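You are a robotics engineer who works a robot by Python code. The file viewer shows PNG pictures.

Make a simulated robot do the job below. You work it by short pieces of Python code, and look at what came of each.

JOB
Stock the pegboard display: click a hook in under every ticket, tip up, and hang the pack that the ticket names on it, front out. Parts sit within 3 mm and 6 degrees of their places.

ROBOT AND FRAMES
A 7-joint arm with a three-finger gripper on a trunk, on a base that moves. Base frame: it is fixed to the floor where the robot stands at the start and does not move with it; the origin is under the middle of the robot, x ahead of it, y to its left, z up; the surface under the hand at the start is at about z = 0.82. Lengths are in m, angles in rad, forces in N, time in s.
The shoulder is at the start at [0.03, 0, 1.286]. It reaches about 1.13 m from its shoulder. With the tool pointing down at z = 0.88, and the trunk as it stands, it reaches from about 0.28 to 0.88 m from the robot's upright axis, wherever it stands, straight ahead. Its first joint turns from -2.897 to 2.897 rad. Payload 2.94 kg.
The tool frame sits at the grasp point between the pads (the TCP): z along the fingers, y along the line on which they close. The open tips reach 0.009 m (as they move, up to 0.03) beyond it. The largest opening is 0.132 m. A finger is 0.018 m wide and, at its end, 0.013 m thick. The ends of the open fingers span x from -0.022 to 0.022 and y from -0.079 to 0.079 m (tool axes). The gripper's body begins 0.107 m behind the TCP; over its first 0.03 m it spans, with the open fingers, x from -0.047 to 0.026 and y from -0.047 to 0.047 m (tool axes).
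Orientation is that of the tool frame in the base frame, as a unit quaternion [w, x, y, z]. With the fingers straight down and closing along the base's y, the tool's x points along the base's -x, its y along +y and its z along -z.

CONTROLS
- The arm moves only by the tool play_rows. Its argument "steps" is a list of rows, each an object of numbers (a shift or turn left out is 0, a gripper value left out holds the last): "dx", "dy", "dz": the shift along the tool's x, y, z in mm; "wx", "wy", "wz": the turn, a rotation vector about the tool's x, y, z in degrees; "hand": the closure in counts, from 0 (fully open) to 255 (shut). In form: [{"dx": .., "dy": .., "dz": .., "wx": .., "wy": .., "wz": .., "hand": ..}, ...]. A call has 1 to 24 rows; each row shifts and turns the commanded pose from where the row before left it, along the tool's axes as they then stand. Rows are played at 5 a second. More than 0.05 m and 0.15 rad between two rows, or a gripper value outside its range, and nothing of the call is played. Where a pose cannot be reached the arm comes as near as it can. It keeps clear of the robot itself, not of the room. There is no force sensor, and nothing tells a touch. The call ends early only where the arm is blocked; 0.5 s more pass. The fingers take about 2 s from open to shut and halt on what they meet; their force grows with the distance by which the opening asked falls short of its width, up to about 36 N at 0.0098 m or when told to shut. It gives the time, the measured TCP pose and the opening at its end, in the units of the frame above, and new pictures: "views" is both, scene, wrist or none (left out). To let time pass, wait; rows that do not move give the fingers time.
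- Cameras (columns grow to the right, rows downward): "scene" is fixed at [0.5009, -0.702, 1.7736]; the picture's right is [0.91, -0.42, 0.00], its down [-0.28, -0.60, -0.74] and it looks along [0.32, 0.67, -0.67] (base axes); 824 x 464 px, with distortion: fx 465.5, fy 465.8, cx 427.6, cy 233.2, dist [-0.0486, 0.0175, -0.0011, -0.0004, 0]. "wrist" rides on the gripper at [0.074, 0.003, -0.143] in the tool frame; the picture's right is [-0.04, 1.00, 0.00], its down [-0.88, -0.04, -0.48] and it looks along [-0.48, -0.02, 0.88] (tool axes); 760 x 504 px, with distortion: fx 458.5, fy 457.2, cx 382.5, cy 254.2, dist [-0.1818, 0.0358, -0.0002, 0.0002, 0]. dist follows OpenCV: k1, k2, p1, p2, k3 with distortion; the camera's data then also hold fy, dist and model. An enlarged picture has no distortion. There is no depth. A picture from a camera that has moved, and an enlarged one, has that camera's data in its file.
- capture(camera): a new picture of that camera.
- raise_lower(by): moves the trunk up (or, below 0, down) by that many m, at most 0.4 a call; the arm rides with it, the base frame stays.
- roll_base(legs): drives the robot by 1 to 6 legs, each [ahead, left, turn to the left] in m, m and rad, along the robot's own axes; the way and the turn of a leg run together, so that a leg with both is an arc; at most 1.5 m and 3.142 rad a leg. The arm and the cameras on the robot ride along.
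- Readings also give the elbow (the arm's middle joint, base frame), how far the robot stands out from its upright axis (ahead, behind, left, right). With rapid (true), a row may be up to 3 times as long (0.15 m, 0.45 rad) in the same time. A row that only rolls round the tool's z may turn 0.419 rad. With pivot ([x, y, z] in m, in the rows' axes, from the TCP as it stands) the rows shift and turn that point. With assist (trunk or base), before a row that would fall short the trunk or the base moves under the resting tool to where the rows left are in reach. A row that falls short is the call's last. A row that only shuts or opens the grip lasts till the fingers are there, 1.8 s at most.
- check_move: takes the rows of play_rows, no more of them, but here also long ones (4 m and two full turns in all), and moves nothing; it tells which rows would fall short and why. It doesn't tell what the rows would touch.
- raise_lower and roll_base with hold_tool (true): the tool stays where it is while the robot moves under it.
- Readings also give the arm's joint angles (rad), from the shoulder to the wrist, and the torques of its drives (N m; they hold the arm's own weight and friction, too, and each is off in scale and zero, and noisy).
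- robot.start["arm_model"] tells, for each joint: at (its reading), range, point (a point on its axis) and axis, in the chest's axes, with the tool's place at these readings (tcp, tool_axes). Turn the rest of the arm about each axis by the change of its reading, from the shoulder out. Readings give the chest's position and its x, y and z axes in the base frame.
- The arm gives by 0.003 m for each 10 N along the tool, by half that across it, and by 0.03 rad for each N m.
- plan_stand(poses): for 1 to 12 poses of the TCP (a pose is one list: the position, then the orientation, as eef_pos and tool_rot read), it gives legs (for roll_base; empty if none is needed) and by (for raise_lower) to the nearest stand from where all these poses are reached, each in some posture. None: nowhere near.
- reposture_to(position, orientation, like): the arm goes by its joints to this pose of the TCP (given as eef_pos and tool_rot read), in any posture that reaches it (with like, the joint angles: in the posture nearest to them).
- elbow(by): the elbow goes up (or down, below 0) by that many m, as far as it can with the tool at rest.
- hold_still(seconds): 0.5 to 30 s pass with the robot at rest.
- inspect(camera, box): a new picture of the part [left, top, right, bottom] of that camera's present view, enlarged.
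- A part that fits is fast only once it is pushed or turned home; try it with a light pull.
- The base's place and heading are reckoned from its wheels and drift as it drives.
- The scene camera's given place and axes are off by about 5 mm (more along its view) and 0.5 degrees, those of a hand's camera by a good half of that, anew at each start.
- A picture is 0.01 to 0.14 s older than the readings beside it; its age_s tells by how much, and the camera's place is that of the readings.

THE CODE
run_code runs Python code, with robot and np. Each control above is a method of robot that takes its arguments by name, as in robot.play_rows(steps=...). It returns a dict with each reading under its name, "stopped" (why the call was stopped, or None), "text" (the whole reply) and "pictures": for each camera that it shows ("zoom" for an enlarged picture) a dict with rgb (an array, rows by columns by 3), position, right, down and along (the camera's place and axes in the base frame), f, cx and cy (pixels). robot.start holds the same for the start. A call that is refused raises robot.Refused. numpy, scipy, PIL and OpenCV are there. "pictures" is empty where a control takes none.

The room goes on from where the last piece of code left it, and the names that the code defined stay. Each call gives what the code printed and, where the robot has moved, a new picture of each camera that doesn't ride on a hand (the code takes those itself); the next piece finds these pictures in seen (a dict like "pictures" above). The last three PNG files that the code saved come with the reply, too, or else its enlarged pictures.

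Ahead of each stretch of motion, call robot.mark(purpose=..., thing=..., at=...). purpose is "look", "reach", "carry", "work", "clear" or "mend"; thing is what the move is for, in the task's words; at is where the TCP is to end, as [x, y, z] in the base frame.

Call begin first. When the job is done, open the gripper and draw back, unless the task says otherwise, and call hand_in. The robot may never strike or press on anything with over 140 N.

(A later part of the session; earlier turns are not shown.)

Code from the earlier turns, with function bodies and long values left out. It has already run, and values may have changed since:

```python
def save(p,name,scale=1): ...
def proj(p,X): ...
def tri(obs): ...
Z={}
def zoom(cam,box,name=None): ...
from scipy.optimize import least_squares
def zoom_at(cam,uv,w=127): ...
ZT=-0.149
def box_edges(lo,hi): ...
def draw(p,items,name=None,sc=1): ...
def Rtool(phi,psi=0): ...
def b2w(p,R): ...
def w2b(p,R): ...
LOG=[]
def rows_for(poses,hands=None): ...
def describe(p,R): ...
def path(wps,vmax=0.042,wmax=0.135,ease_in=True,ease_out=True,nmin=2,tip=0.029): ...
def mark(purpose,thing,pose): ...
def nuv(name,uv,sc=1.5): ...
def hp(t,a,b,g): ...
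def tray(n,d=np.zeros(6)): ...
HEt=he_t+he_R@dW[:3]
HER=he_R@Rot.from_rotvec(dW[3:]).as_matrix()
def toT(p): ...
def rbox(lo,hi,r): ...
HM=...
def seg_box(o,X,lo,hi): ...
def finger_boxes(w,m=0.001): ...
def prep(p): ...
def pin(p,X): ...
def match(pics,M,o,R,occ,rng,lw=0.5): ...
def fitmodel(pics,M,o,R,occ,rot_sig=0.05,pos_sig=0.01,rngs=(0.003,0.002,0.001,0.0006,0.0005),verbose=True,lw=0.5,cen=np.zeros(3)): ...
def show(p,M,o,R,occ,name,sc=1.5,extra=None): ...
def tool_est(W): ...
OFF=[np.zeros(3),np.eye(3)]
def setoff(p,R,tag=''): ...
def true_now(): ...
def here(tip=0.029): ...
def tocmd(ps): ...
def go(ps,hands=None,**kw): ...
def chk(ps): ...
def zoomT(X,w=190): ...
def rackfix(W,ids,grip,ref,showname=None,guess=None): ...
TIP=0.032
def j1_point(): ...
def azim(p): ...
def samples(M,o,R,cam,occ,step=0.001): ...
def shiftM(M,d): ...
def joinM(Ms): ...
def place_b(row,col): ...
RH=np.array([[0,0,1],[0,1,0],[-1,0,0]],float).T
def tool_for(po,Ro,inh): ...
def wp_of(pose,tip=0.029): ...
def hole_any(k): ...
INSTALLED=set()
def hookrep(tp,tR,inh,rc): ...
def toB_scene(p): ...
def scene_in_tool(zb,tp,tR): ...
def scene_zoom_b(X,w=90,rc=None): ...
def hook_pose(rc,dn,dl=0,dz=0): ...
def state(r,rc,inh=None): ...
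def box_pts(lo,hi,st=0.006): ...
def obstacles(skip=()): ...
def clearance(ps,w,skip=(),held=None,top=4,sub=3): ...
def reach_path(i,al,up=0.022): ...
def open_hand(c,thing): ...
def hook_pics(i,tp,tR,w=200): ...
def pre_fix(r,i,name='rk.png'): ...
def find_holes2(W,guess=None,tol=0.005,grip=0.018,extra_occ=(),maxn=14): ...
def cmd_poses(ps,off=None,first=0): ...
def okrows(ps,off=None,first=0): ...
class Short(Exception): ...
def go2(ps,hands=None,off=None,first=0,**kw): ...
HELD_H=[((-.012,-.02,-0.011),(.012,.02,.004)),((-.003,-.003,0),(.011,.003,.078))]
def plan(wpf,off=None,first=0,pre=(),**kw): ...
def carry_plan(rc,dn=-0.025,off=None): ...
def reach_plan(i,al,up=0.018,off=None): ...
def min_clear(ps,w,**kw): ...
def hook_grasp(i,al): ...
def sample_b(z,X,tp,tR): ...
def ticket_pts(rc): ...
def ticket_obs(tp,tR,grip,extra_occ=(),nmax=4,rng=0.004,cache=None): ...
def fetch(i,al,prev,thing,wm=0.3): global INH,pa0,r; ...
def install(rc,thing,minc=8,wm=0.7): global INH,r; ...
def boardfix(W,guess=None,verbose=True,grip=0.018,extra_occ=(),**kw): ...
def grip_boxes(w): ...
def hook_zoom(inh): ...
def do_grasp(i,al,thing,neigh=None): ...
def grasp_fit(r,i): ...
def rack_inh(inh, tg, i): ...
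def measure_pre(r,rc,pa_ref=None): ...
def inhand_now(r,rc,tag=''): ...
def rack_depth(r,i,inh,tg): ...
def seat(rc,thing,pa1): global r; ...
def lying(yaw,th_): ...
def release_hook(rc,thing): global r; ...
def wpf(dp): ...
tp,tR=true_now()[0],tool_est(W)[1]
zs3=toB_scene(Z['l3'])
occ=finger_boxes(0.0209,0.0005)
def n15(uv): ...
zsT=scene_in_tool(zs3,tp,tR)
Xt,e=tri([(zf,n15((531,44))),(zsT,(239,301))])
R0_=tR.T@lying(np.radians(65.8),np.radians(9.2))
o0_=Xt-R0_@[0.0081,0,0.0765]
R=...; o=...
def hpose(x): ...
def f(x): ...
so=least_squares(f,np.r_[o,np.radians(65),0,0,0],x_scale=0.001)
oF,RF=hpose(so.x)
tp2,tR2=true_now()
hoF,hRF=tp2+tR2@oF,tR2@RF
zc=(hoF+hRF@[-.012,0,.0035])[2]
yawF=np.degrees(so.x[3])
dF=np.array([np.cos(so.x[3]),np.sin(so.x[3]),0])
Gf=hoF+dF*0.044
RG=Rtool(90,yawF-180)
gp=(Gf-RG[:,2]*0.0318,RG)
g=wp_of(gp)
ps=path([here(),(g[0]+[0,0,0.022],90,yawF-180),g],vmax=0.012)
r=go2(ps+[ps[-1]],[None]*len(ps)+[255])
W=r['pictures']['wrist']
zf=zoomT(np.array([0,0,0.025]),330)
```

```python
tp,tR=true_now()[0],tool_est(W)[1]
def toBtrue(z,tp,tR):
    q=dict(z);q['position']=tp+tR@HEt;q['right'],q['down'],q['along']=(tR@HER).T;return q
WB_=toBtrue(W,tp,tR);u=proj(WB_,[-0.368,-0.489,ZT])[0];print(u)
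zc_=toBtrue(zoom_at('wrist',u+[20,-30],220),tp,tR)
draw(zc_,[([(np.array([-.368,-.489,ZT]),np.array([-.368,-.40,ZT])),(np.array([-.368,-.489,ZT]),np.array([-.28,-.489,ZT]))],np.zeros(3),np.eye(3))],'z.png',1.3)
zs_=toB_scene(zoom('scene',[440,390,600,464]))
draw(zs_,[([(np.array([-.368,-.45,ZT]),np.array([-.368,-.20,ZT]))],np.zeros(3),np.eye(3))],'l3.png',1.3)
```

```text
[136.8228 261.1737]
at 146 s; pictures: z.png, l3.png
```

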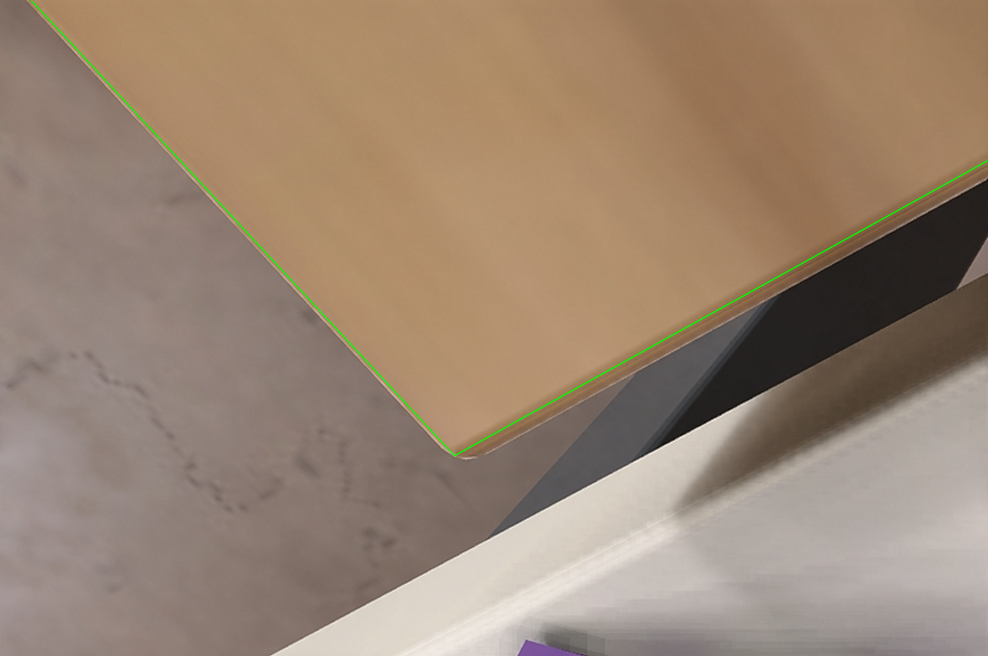

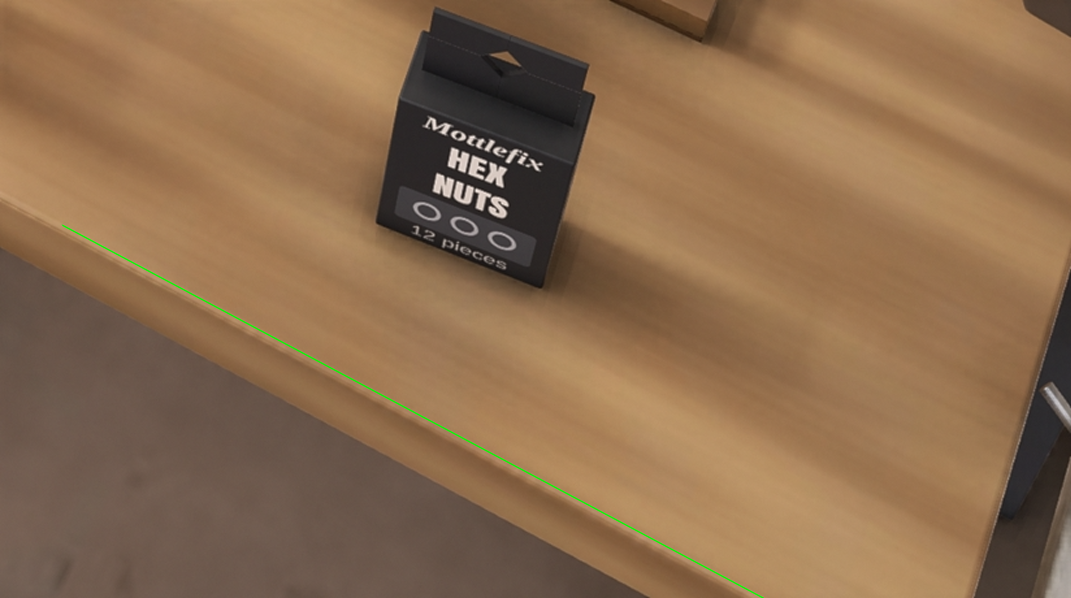

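```python
psiS=-30;dS_=-np.array([np.cos(np.radians(psiS)),np.sin(np.radians(psiS)),0])
bendS=np.array([-0.360,-0.412,0]);hoS=bendS-dS_*0.0612;hoS[2]=ZT+0.0124;hRS=lying(np.radians(psiS+180),np.radians(9.1))
GS=hoS+dS_*0.044;GS[2]=ZT+0.0006+0.0004;RS=Rtool(90,psiS);sp=(GS-RS[:,2]*0.0318,RS)
def regrasp_pose(ho,hR,al=18,back=0.0,up=0.0):
    a=np.radians(al);z_=np.array([-np.sin(a),0,-np.cos(a)]);x_=np.array([-np.cos(a),0,np.sin(a)]);Rh=np.array([x_,np.cross(z_,x_),z_]).T
    tipc=np.array([-0.009,0,0.015])-0.022*x_;R=hR@Rh
    return ho+hR@tipc-R[:,2]*(TIP+back)+[0,0,up],R
rg=regrasp_pose(hoS,hRS);print(describe(*rg),describe(*sp))
h0=here();sw=wp_of(sp)
psA=path([h0,(h0[0]+[0,0,0.03],90,h0[2]),(np.array([-0.30,-0.49,-0.10]),90,-85),(sw[0]+[0,0,0.028],90,psiS-5),(sw[0]+[0,0,0.008],90,psiS),sw],vmax=0.02,wmax=0.14)
print(len(psA),okrows(psA),clearance(psA,0.005))
e=wp_of(regrasp_pose(hoS,hRS,back=0.022,up=0.008))
m1=sw[0]+[-0.01,0.005,0.05];m2=sw[0]+[-0.02,0.01,0.055]
wpsB=[sw,(sw[0]+[0,0,0.03],88,psiS-3),(m1,72,azim(m1)),(m2,50,azim(m2)),(e[0]+[-0.003,0.002,0.035],18,psiS-2),e]
psB=path(wpsB);print(len(psB))
rows,_=rows_for(tocmd([psA[len(psA)//2],psA[-1]]+psB));print(robot.check_move(steps=rows)['text'])
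print(clearance(psB,0.034),clearance([rg],0.034))
```

```text
p=[-343.  -421.8 -121.2] phi=8.90 psi=-30.00 roll=0.00 p=[-345.1 -420.6 -116.2] phi=90.00 psi=-30.00 roll=0.00
16 (True, 'every row is in reach') table 1 thumb@15 | black 40 fing3@15 | rack 120 fing2@15 | orange 205 fing3@15
14
every row is in reach
table 13 fing@13 | black 43 fing2@3 | rack 111 fing2@0 | orange 196 fing3@7 table 1 fing@0 | black 44 fing2@0 | rack 110 fing@0 | orange 205 fing3@0
at 146 s; pictures: scene
```

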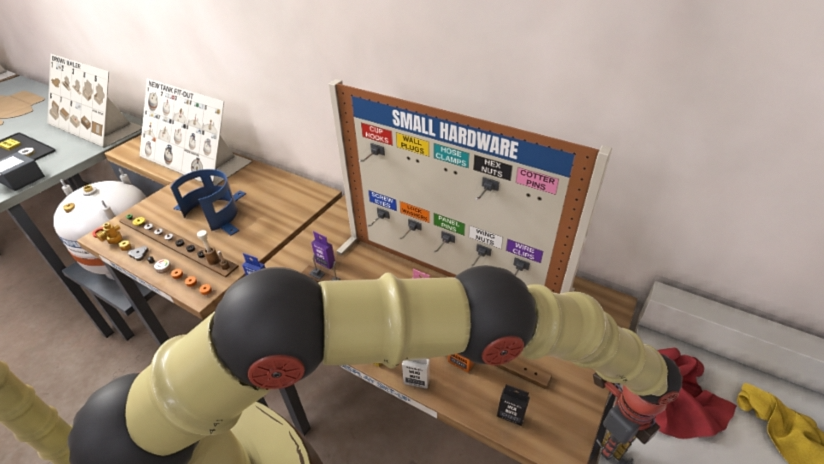

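```python
psA=path([h0,(h0[0]+[-0.001,-0.003,0.035],90,h0[2]),(np.array([-0.30,-0.49,-0.10]),90,-85),(sw[0]+[0,0,0.028],90,psiS-5),(sw[0]+[0,0,0.008],90,psiS),sw],vmax=0.016,wmax=0.13)
print(len(psA))
mark('mend','fallen hook for COTTER PINS',sp)
OFFS=[np.array([0.0022,0.0012,-0.001]),np.eye(3)]
r=go2(psA,off=OFFS,first=3);print(r['joint torques'])
zf2=zoomT(np.array([0,0,0.025]),330);save(np.hstack([zf['rgb'][:,200:560],zf2['rgb'][:,200:560]]),'cmp.png',1.5)
zoom('scene',[480,410,590,464],'l3')
```

```text
18
t 149.7 rows 18 grip 0.0049 q [0.747, 0.56, 0.902, 1.134, 0.0, 0.543, -0.244]
 cmd  p=[-347.3 -421.8 -115.2] phi=90.00 psi=-30.00 roll=0.00
 eef  p=[-346.6 -421.  -115.2] phi=90.23 psi=-30.29 roll=0.01
 cam  p=[-345.7 -422.1 -115. ] phi=90.08 psi=-30.36 roll=-0.08
[-1.08, -26.88, -17.26, -8.02, -0.27, 0.28, 0.11]
at 150 s; pictures: scene, cmp.png, l3.png
```

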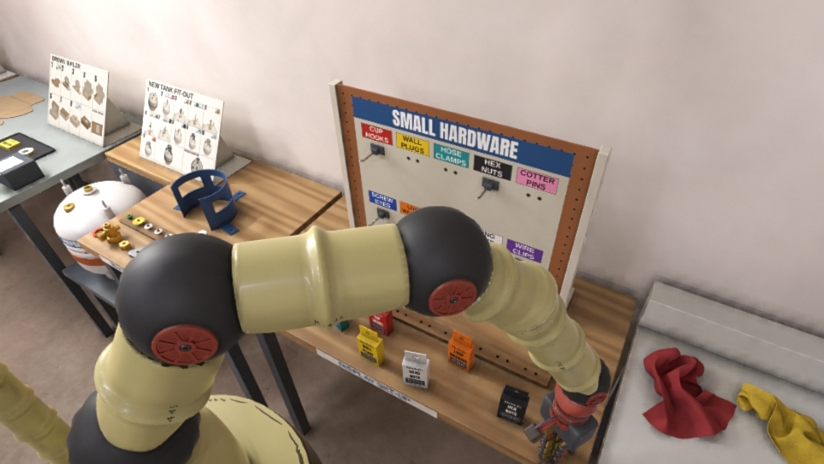

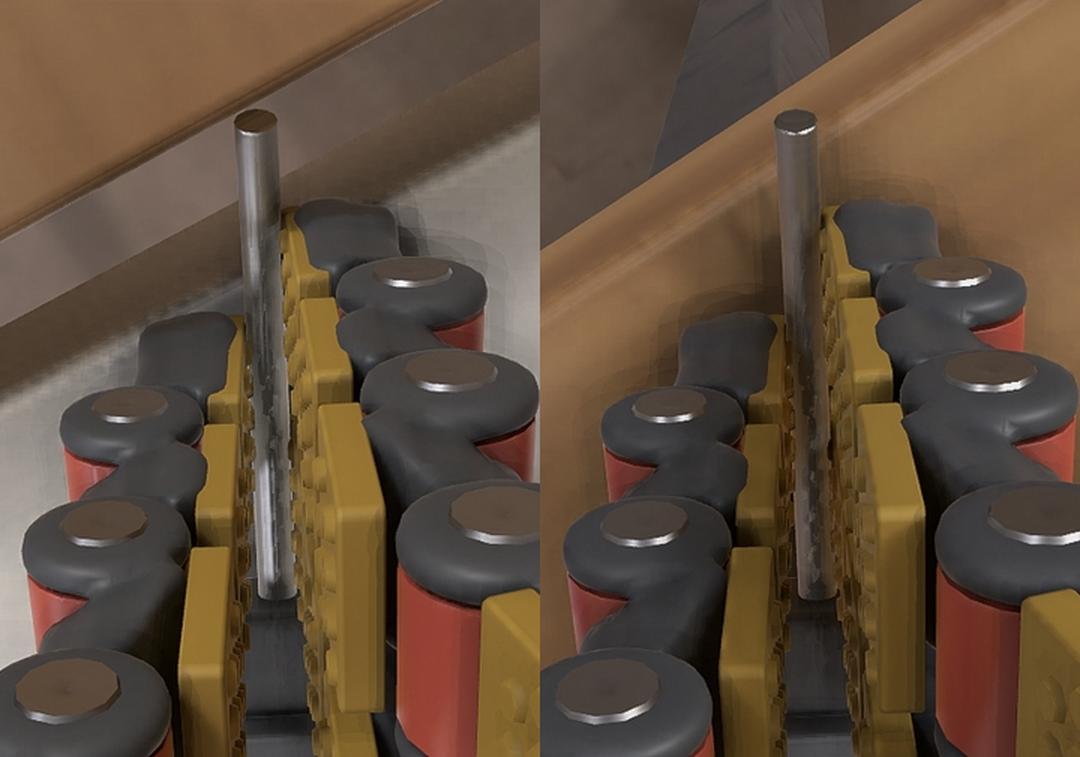

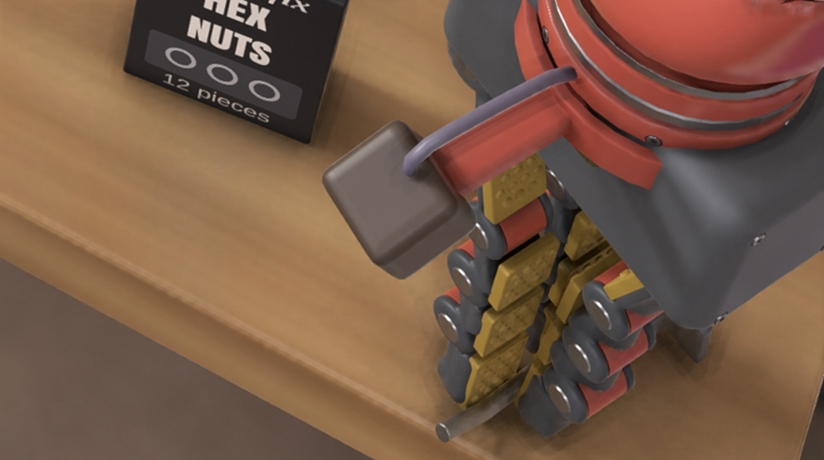

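```python
p0=true_now();sw=here()
e=wp_of(regrasp_pose(hoS,hRS,back=0.02,up=0.008))
def wpf(dp):
    m1=sw[0]+[-0.008,0.004,0.058];m2=sw[0]+[-0.015,0.008,0.062]
    return [(sw[0]+[0,0,0.001],90,psiS),(sw[0]+[0,0,0.035],89,psiS-1),(m1,72,azim(m1)+dp),(m2,50,azim(m2)+dp),(e[0]+[-0.003,0.002,0.042],15,psiS-2),(e[0]+[0,0,0.02],e[1],psiS),e]
up1=(p0[0]+[0,0,0.001],p0[1])
ps=plan(wpf,None,0,pre=[up1,up1],vmax=0.025);print(len(ps),clearance(ps[2:],0.034))
mark('mend','fallen hook for COTTER PINS',regrasp_pose(hoS,hRS))
OFFR=[np.array([-0.001,0.002,-0.003]),np.eye(3)]
ps=plan(wpf,OFFR,4,pre=[up1,up1],vmax=0.025)
r=go2(ps,[None,190]+[None]*(len(ps)-2),off=OFFR,first=4)
W=r['pictures']['wrist'];save(W,'w.png',1.3)
tp,tR=true_now()[0],tool_est(W)[1];inh=(tR.T@(hoS-tp),tR.T@hRS)
pa=hook_zoom(inh);occ=finger_boxes(0.034,0.0005);show(pa,HM,*inh,occ,'z.png');zoom('scene',[480,410,590,464],'l3')
```

```text
18 table 10 fing@0 | black 42 fing2@4 | rack 110 fing2@0 | orange 195 fing3@8
t 154.4 rows 18 grip 0.0339 q [0.949, 0.623, 1.463, 1.087, -0.452, -1.449, -0.016]
 cmd  p=[-359.1 -413.9 -107.1] phi=8.90 psi=-30.00 roll=0.00
 eef  p=[-357.5 -413.7 -106.8] phi=8.85 psi=-29.64 roll=-0.05
 cam  p=[-357.3 -412.9 -107.2] phi=8.83 psi=-29.98 roll=0.05
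at 154 s; pictures: scene, w.png, z.png, l3.png
```

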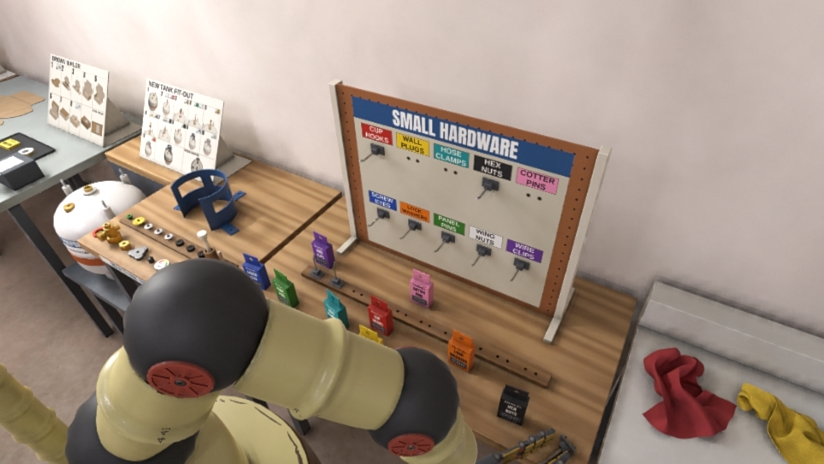

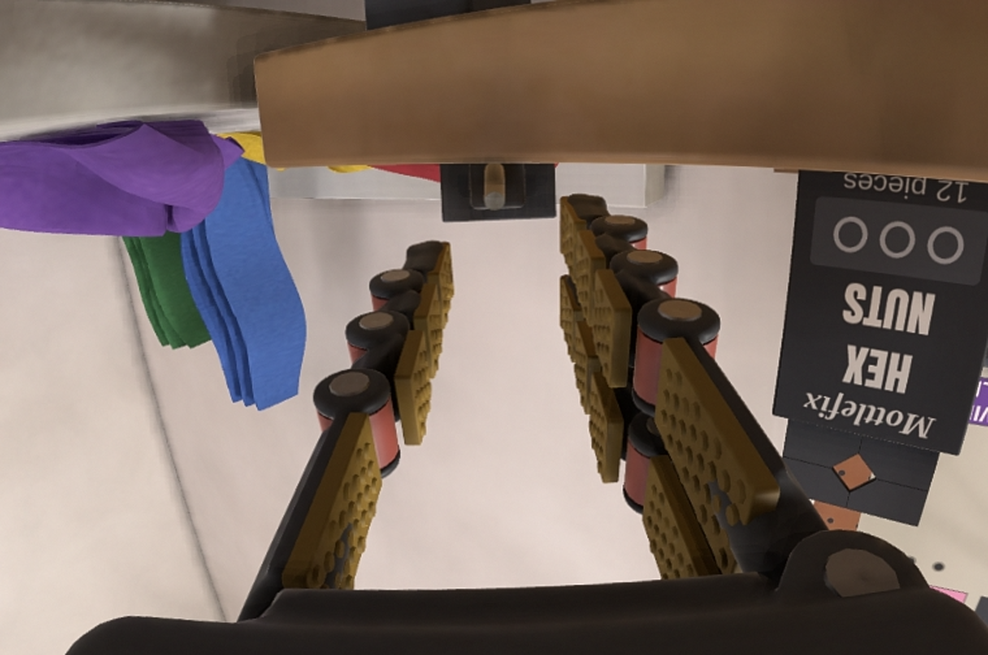

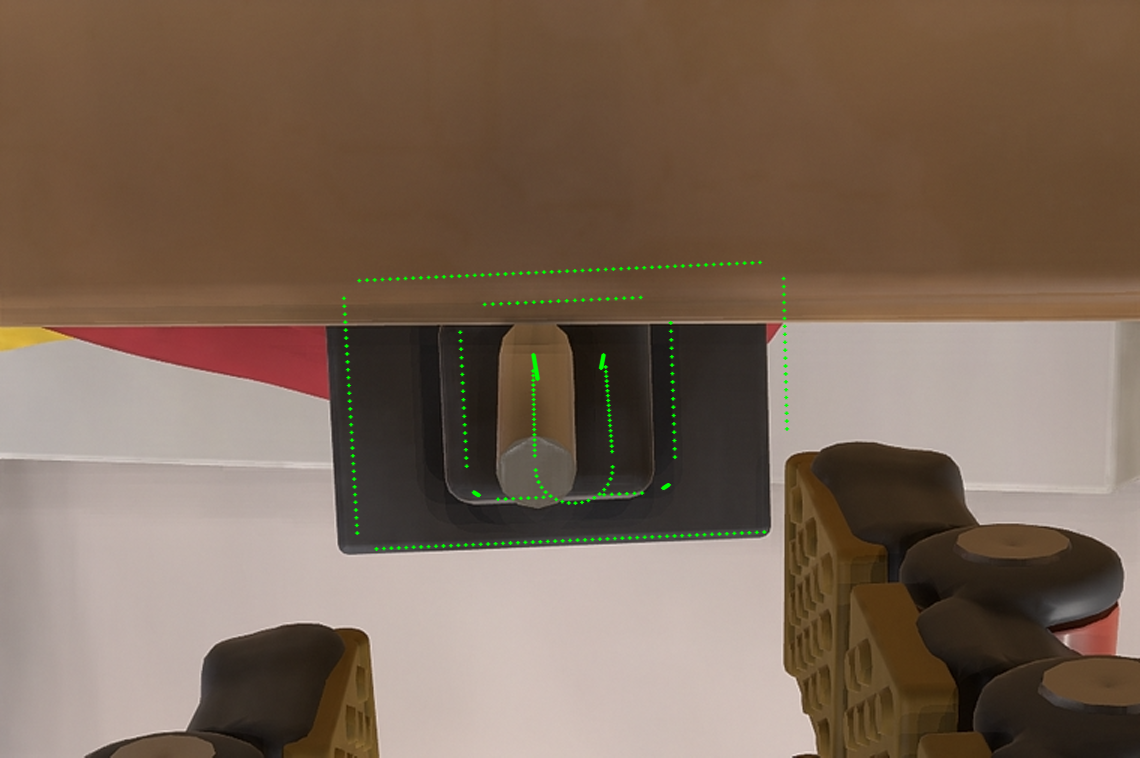

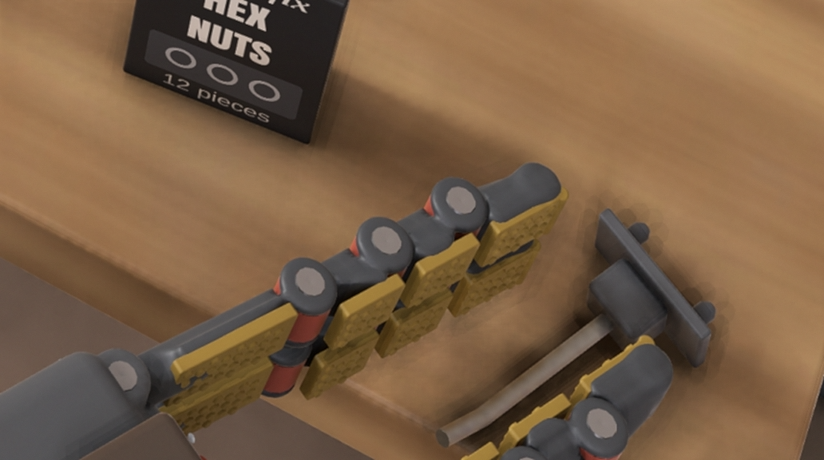

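```python
zs3=toB_scene(Z['l3']);zsT=scene_in_tool(zs3,tp,tR)
occT=occ+[((0.0305,-0.2,-0.05),(0.2,0.2,0.0))]
def hpose(x): return x[:3],tR.T@lying(x[3],x[4])
def f(x):
    o,R=hpose(x);P_=np.array([o+R@v for v in([.0081,0,.0765],[.0118,-.0199,.0038],[.0118,.0199,.0038],[0,-.009,.0165],[0,.009,.0165])]);u=(pin(pa,P_)[0]+.5)*1.5-.5
    us=pin(zsT,np.array([P_[0],o+R@[.0118,.0195,.002],o+R@[.0118,-.0195,.002],[-.0215,.017,.0315],[-.0085,-.017,.0315]])+x[5:8])[0]
    return np.r_[u[0]-[536,472],u[1]-[339,555],u[2]-[771,539],u[3,0]-443,u[4,0]-653,(us-[[443,437],[604,212],[707,332],[568,193],[651,339]]).ravel()*0.5,x[5:8]/0.003,(x[4]-np.radians(9.1))/0.003]
so=least_squares(f,np.r_[inh[0],np.radians(150),np.radians(9.1),0,0,0],x_scale=0.001);print(so.x[:3]*1000,np.degrees(so.x[3:5]),so.x[5:]*1000,np.round(so.fun,1));print(inh[0]*1000)
oF,RF=hpose(so.x);show(pa,HM,oF,RF,occ,'z.png');sh=dict(zsT);sh['position']=zsT['position']-so.x[5:8]
show(sh,HM,oF,RF,[],'l3.png',extra=[[-.022,.017,.032],[-.009,-.017,.032],[.022,.017,.032]])
print('hook in board',tp+tR@oF,'planned',hoS)
```

```text
[16.5929 -1.6728 62.7757] [150.4682   9.506 ] [-1.6461  0.978   0.7002] [ 0.1  0.6 -0.3  0.6  1.3 -1.6 -1.   0.1 -0.4  0.6  1.2 -1.2  0.6  0.5
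  1.5  2.5 -2.8 -2.3 -0.5  0.3  0.2  2.4]
[16.7928 -0.0475 64.7006]
hook in board [-0.3094 -0.4431 -0.1361] planned [-0.307  -0.4426 -0.1366]
at 154 s; pictures: z.png, l3.png
```

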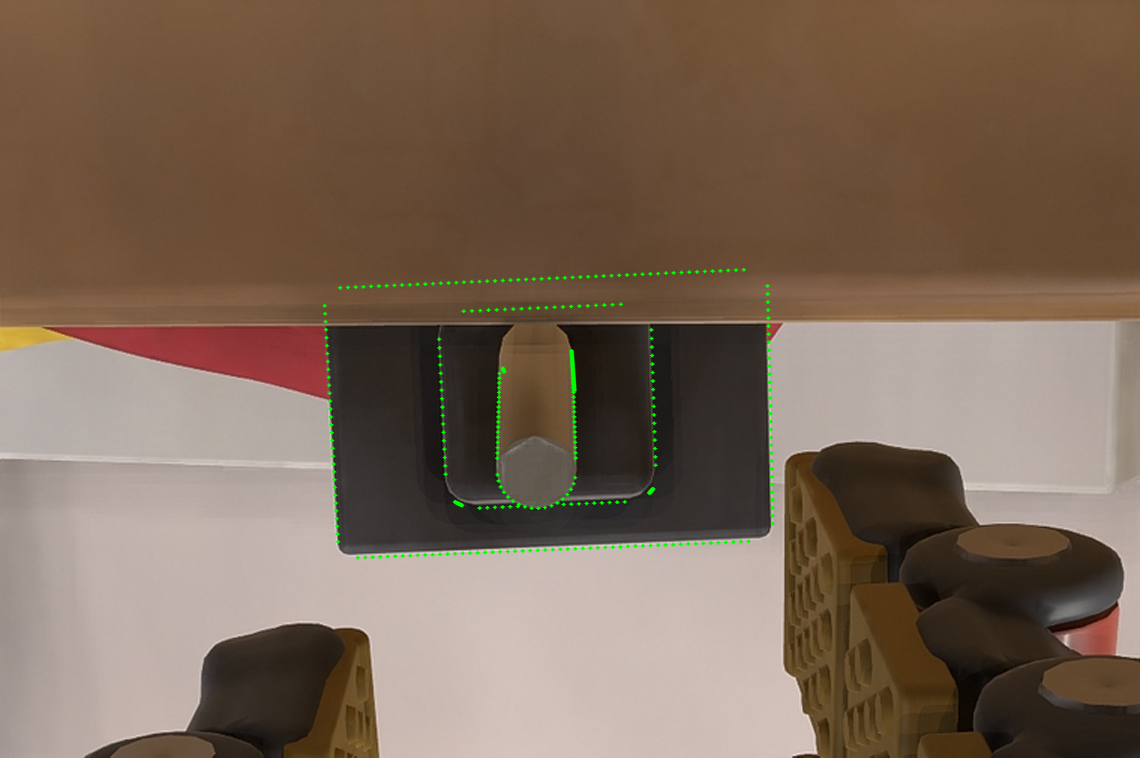

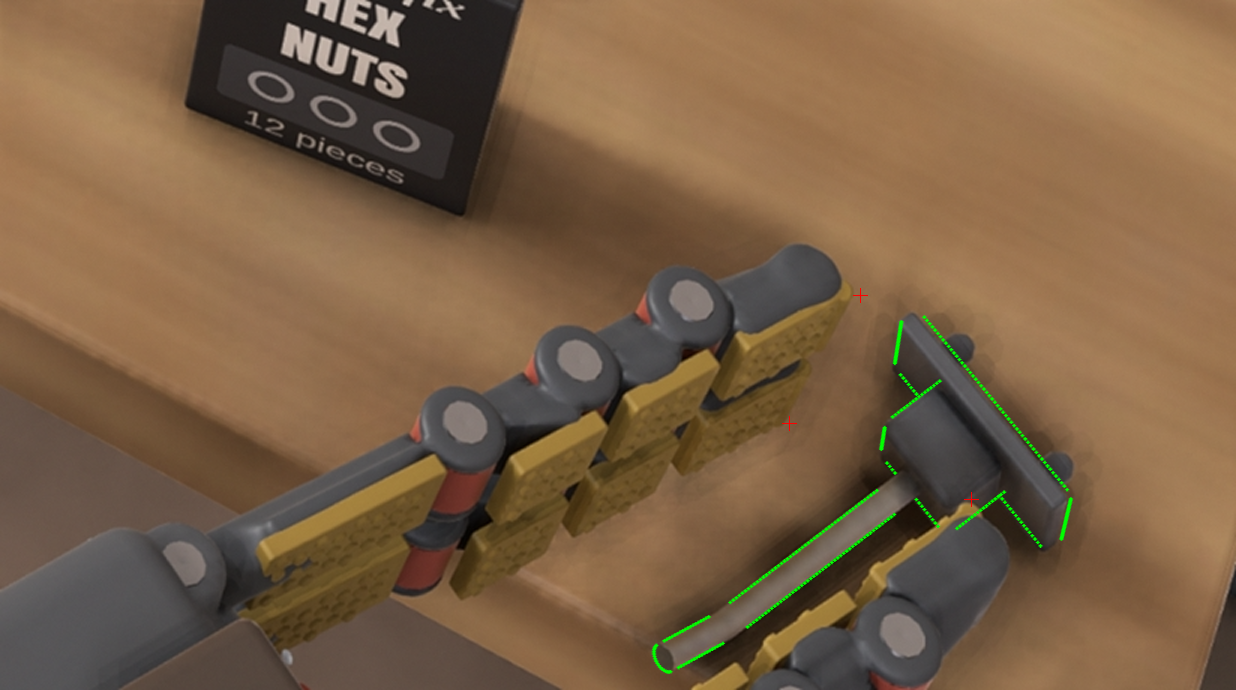

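```python
setoff(tp,tR,'regrasp');oF=oF+[0.0003,0,0.0003];hoS2,hRS2=tp+tR@oF,tR@RF
ps=[regrasp_pose(hoS2,hRS2,back=b_,up=u_) for b_,u_ in((0.016,0.006),(0.009,0.003),(0.003,0.0007),(0,0))]
mark('mend','fallen hook for COTTER PINS',ps[-1])
r=go2(ps+[ps[-1]],[None]*4+[255]);print(r['joint torques'],LOG[-2]['r']['joint torques'])
W=r['pictures']['wrist'];tp,tR=true_now()[0],tool_est(W)[1];inh=(tR.T@(hoS2-tp),tR.T@hRS2);print(inh[0])
pa=hook_zoom(inh);occ=finger_boxes(0.018,0.0005);show(pa,HM,*inh,occ,'z.png');zoom('scene',[500,420,590,464],'l3')
```

```text
true p=[-360.1 -411.9 -110.1] phi=8.83 psi=-29.98 roll=0.05  off [-1.  2. -3.] [ 0.   -0.09  0.02]
t 156.5 rows 5 grip 0.0181 q [0.939, 0.682, 1.435, 1.03, -0.45, -1.429, -0.007]
 cmd  p=[-344.5 -424.6 -118.3] phi=8.57 psi=-29.56 roll=-0.05
 eef  p=[-343.2 -424.3 -118.4] phi=8.46 psi=-29.38 roll=-0.29
 cam  p=[-343.8 -422.6 -117.5] phi=8.34 psi=-29.43 roll=-0.19
[-0.69, -21.17, -10.75, -3.07, -0.18, -1.84, 0.08] [-0.77, -20.55, -10.85, -2.99, -0.14, -1.75, 0.14]
[ 0.0089 -0.      0.0435]
at 157 s; pictures: scene, z.png, l3.png
```

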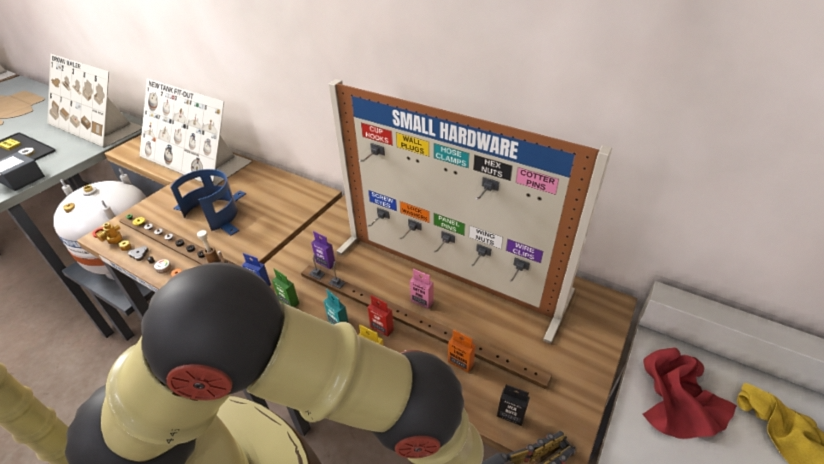

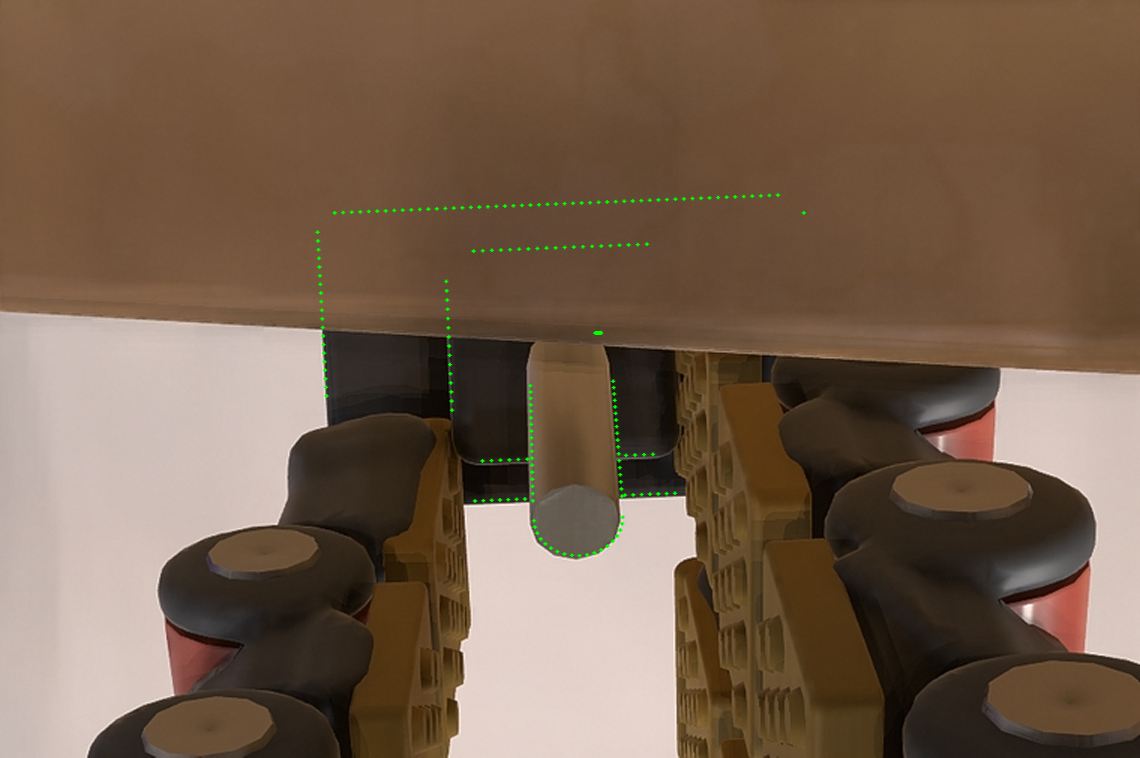

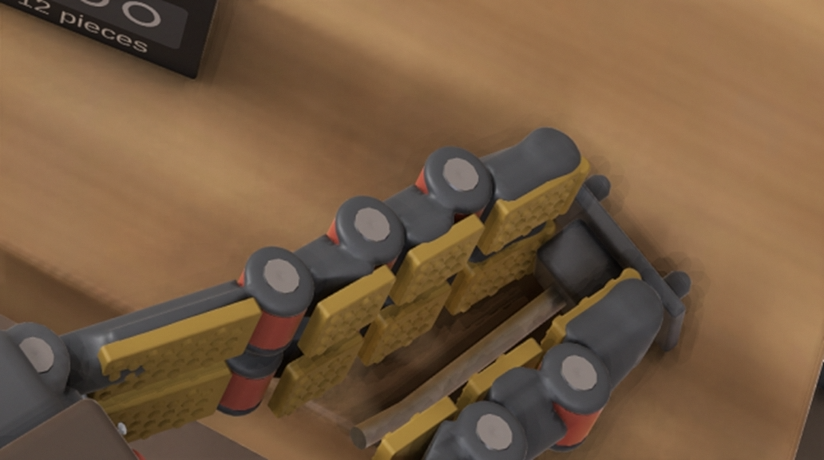

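```python
INH=(inh[0]+[-0.0002,-0.0002,0],inh[1]);rc=(0,4)
pre=hook_pose(rc,-0.025);e=wp_of(pre);h0=here();print(describe(*pre))
OFFI=[np.array([-0.001,0.0022,-0.0045]),np.eye(3)]
def wpf(dp): return [h0,(h0[0]+[0,0,0.03],h0[1],h0[2]),(h0[0]+[0.02,0.005,0.15],13,-28),(np.array([-0.17,-0.30,0.17]),17,-14),(e[0]+[-0.025,0,0],e[1],e[2]),e]
p0=true_now();ps=plan(wpf,OFFI,2,pre=[(p0[0]+[0,0,0.004],p0[1])]);ps[-1]=pre
print(len(ps),clearance(ps[1:],0.018,held=(INH,HELD_H),top=5))
assert min_clear(ps[2:],0.018,held=(INH,HELD_H),skip=('table',))>=10
mark('mend','fallen hook for COTTER PINS',hook_pose(rc,0))
r=go2(ps,off=OFFI,first=2)
inh2,pa1=measure_pre(r,rc);print(inh2[0]-INH[0])
```

```text
p=[ -63.7 -203.   224.8] phi=17.84 psi=0.13 roll=-0.17
17 table 12 held@0 | board 14 held@15 | black 52 fing2@2 | inst03 62 held@15 | post 83 thumb2@15
t 160.9 rows 17 grip 0.0181 q [0.393, 0.028, 0.977, 1.501, -0.639, -0.709, 0.379]
 cmd  p=[ -62.7 -205.2  229.3] phi=17.84 psi=0.13 roll=-0.17
 eef  p=[ -62.4 -204.6  230.5] phi=17.78 psi=0.27 roll=-0.02
 cam  p=[ -62.7 -203.9  231.2] phi=17.68 psi=0.11 roll=-0.03
  holes 8 med 0.012 ticket pts 43 med 0.090 inl 1.00 vs reading [-1.7  1.1 -5.2] [ 0.01  0.03 -0.02]
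  fit n=155 med|e|=0.044mm inl=1.00 d=[ 0.17  0.09 -0.06] mm rot=[ 0.12 -0.23  0.14] deg
 true p=[ -64.4 -202.8  226. ] phi=17.71 psi=0.08 roll=-0.02  off [-1.7   2.39 -3.31] [ 0.15 -0.13 -0.04]
  hook vs place [-25.59   0.33   1.5 ] rot(n,l,z) [ 0.01 -0.36  0.08]
  scene shift px [ 0.85 -0.26] 2
[-0.0002  0.0001 -0.    ]
at 161 s; pictures: scene, m.png
```

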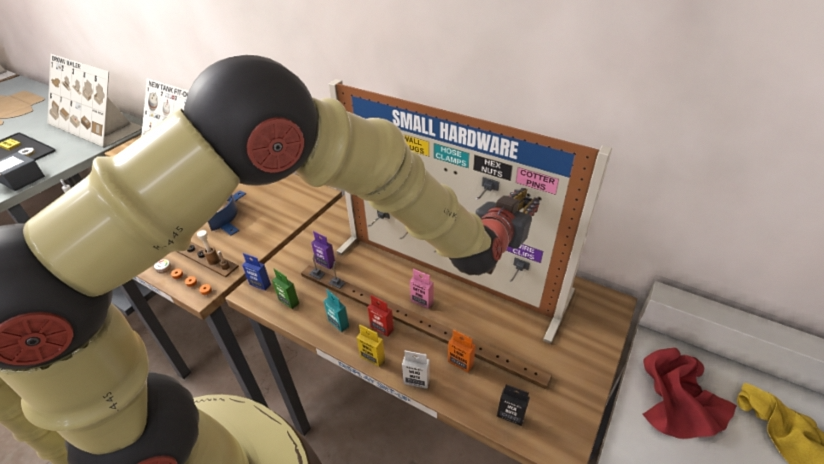

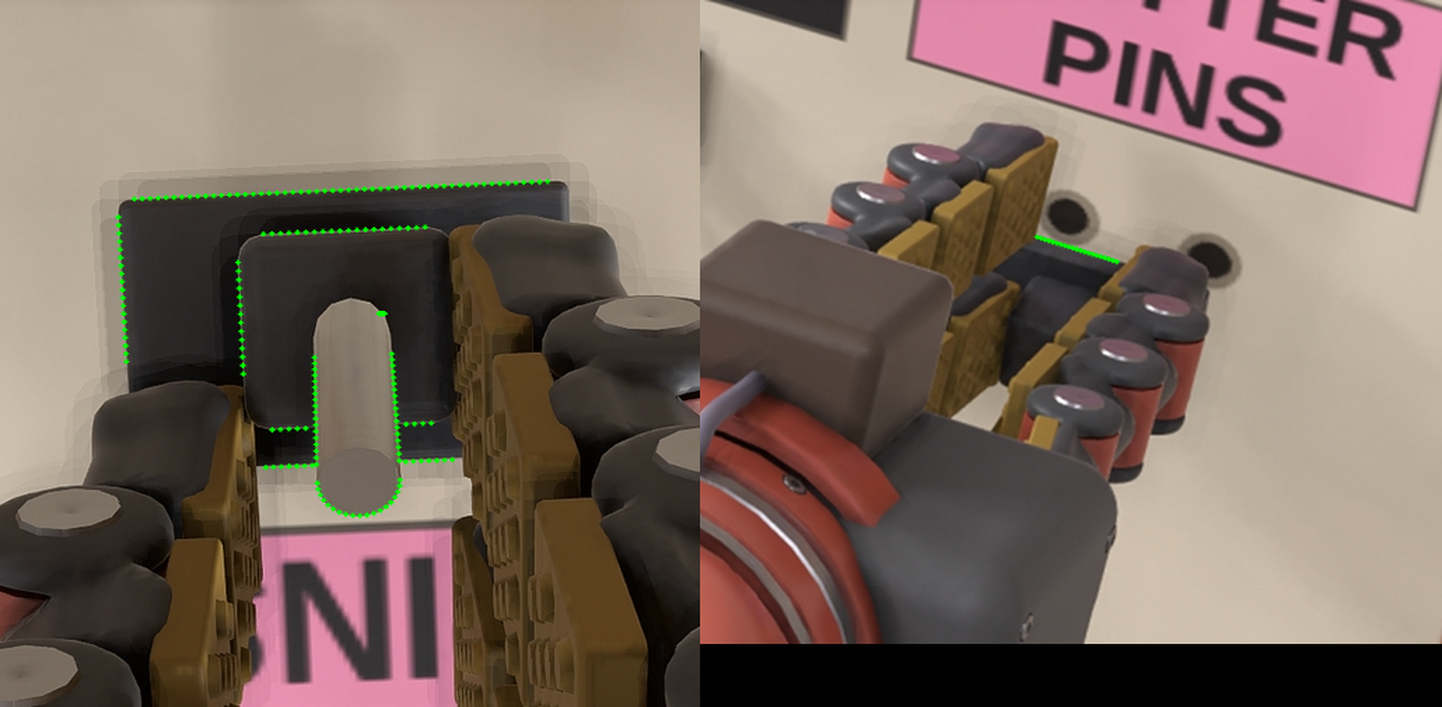

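```python
def seat(rc,thing,pa1,purpose='work'):
    global r
    ps=[hook_pose(rc,d) for d in(-0.021,-0.016,-0.012,-0.008,-0.004,0,0.0035,0.006,0.007,0.007,0.0035,-0.0005,-0.003)]
    mark(purpose,thing,hook_pose(rc,0))
    r=go2(ps);tp,tR,pa3=inhand_now(r,rc);print('  lag behind the pull mm',np.round((tp-true_now()[0])*1000,2))
    zs=scene_zoom_b(place_b(*rc)+[-0.01,0,0],90,rc);b=show(zs,HM,place_b(*rc),RH,[],None,1)
    b=np.pad(b,((0,max(0,pa1['rgb'].shape[0]-b.shape[0])),(0,0),(0,0)))[:pa1['rgb'].shape[0]]
    save(np.hstack([pa1['rgb'][:,200:560],pa3['rgb'][:,200:560],b[:,200:640]]),'cmp.png',1.3)
    d=tp+tR@INH[0]-place_b(*rc)
    if -0.0007<d[0]<0.0018 and np.abs(d[1:]).max()<0.0008: INSTALLED.add(rc);print('HOLDS',rc)
    else: print('NOT HOME',d*1000)
INH=inh2;OFF[0]=OFF[0]+[0,0,-0.0002];OFF[1]=np.eye(3)
seat((0,4),'fallen hook for COTTER PINS',pa1,'mend')
```

```text
t 163.7 rows 13 grip 0.0181 q [0.374, 0.091, 0.949, 1.44, -0.635, -0.674, 0.396]
 cmd  p=[ -40.  -205.5  228.3] phi=18.07 psi=0.01 roll=-0.03
 eef  p=[ -37.6 -204.7  229.7] phi=18.07 psi=0.01 roll=0.12
 cam  p=[ -37.5 -204.6  229.2] phi=18.10 psi=-0.02 roll=0.17
  holes 6 med 0.010 ticket pts 37 med 0.064 inl 1.00 vs reading [-1.8  1.6 -4.5] [ 0.03  0.02 -0.01]
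  hook vs place [-0.71  0.17 -0.04] rot(n,l,z) [ 0.22  0.05 -0.04]
  torques [1.44, -20.88, -17.84, -11.58, 0.99, -0.95, 0.03]
  lag behind the pull mm [ 2.31  0.11 -0.  ]
NOT HOME [-0.7073  0.1737 -0.0369]
at 164 s; pictures: scene, cmp.png
```

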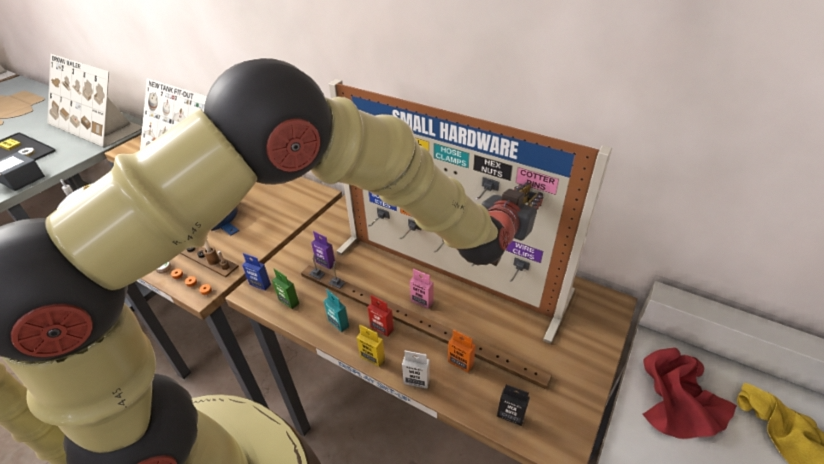

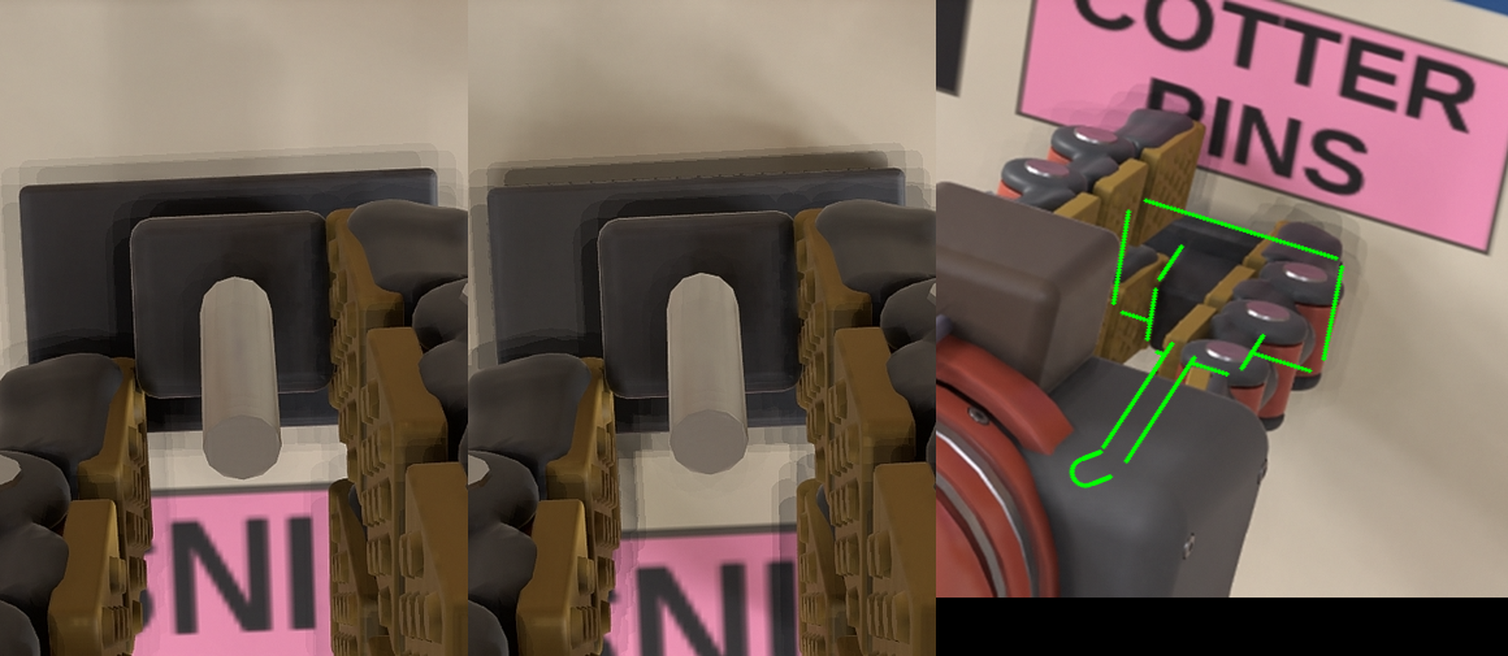

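```python
rc=(0,4)
r=go2([hook_pose(rc,-0.0043)]);tp,tR,pa3=inhand_now(r,rc);print('  lag behind the pull mm',np.round((tp-true_now()[0])*1000,2))
```

```text
t 164.1 rows 1 grip 0.0181 q [0.375, 0.086, 0.951, 1.445, -0.637, -0.679, 0.396]
 cmd  p=[ -41.3 -205.5  228.3] phi=18.07 psi=0.01 roll=-0.03
 eef  p=[ -37.7 -204.8  229.7] phi=17.98 psi=0.14 roll=0.12
 cam  p=[ -38.1 -204.7  227.8] phi=18.06 psi=0.01 roll=0.20
  holes 6 med 0.015 ticket pts 38 med 0.094 inl 1.00 vs reading [-1.3  1.8 -3.1] [ 0.03  0.01 -0.  ]
  hook vs place [-0.73  0.2   0.01] rot(n,l,z) [ 0.26 -0.01 -0.  ]
  torques [3.2, -20.86, -17.37, -10.32, 0.99, -0.74, 0.03]
  lag behind the pull mm [3.56 0.11 0.01]
at 164 s; pictures: scene, 623_zoom.png, 624_zoom.png, 625_zoom.png
```

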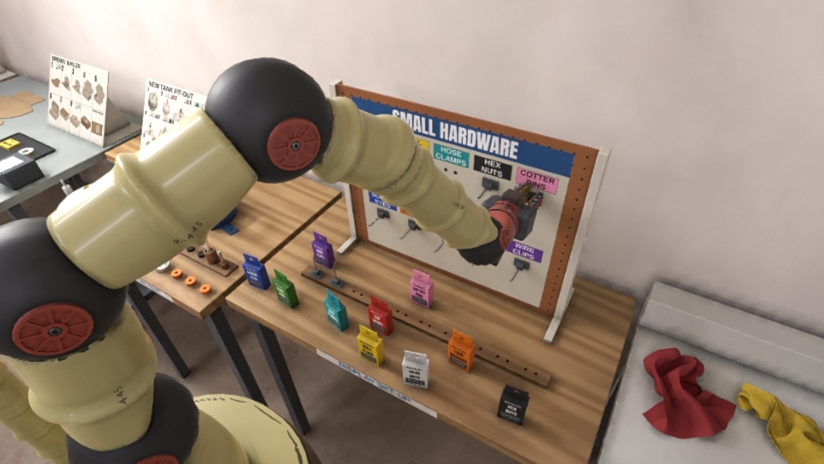

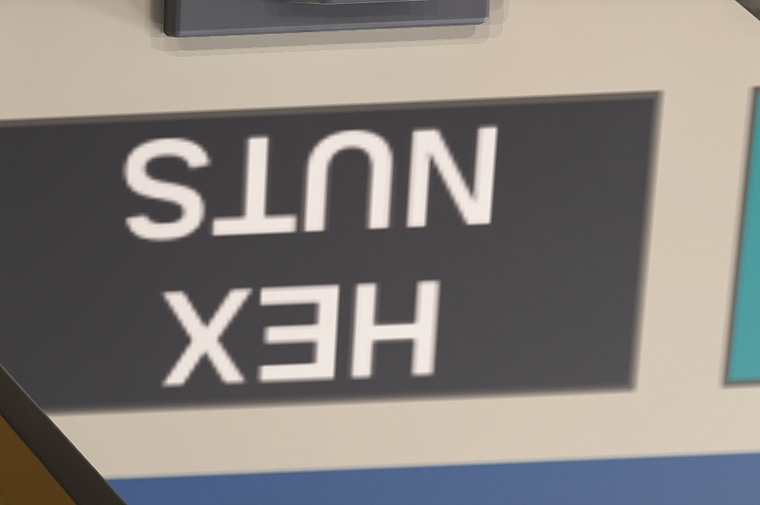

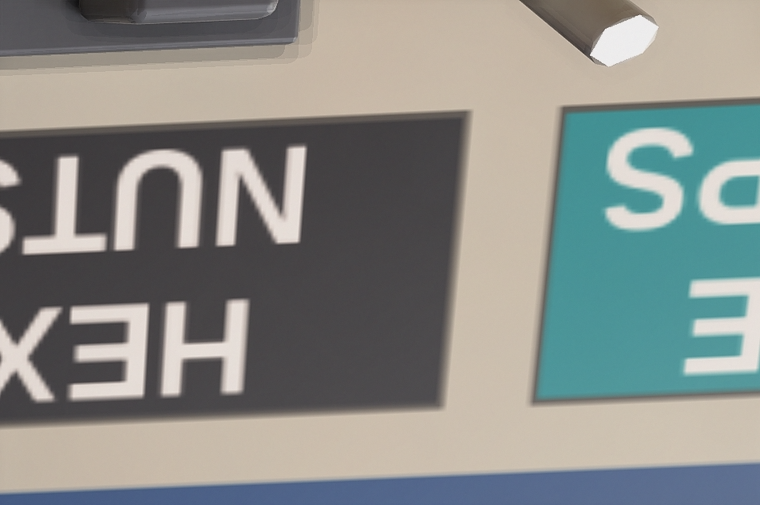

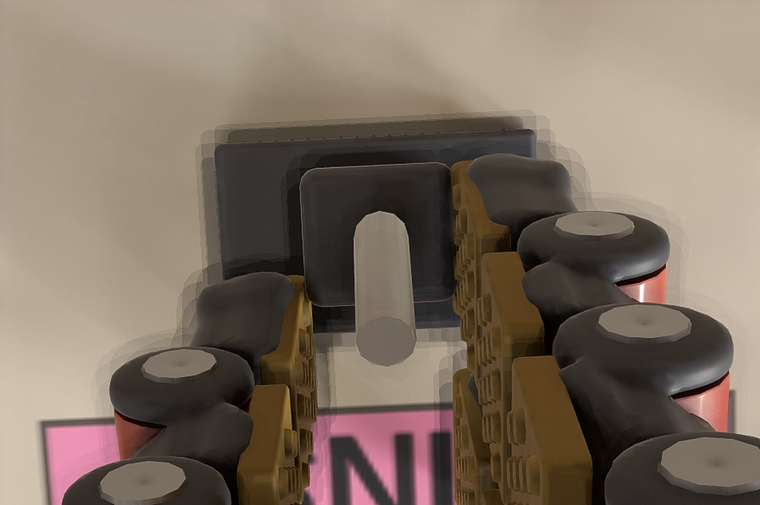

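```python
INSTALLED.add((0,4));INH=(INH[0]+[0,0,0.0007],INH[1])
release_hook((0,4),'hook for COTTER PINS')
def reach_plan2(i,al,up=0.018,off=None):
    h0=here();g=wp_of(hook_grasp(i,al));l0=h0[0][1];l1=g[0][1];z0=h0[0][2];D=l1-l0
    def wpf(dp):
        m1=np.array([-0.15,l0+0.22*D,z0-0.03]);m2=np.array([-0.185,l0+0.8*D,0.06]);m15=(m1+m2)/2
        return [h0,(m1,34,azim(m1)+dp),(m15,52,azim(m15)+dp),(m2,70,azim(m2)+dp),(np.array([-0.186,l1,-0.02]),g[1]-3,0.15*azim(g[0])),(np.array([-0.185,l1,-0.055]),g[1],0),(g[0]+[0,0,up],g[1],0)]
    ps=plan(wpf,off,0);print(len(ps),clearance(ps,0.034,top=6));return ps
OFFP=[np.array([0.0,0.0016,-0.0018]),np.eye(3)]
ps=reach_plan2(1,0,off=OFFP)
```

```text
t 166.4 rows 6 grip 0.0336 q [0.452, -0.089, 1.012, 1.655, -0.674, -0.78, 0.361]
 cmd  p=[-127.6 -205.5  228.5] phi=18.07 psi=0.01 roll=-0.03
 eef  p=[-127.  -205.   228.3] phi=17.89 psi=0.24 roll=0.18
 cam  p=[-126.8 -204.   226.9] phi=17.91 psi=-0.04 roll=0.21
  holes 8 med 0.031 ticket pts 62 med 0.153 inl 1.00 vs reading [-2.2  1.  -3.4] [ 0.04 -0.    0.04]
17 hook1 10 thumb@16 | rack 24 thumb@16 | purple 27 fing2@16 | hook0 28 fing@16 | inst04 28 thumb@0 | table 36 thumb@16
at 166 s; pictures: scene, z.png
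```

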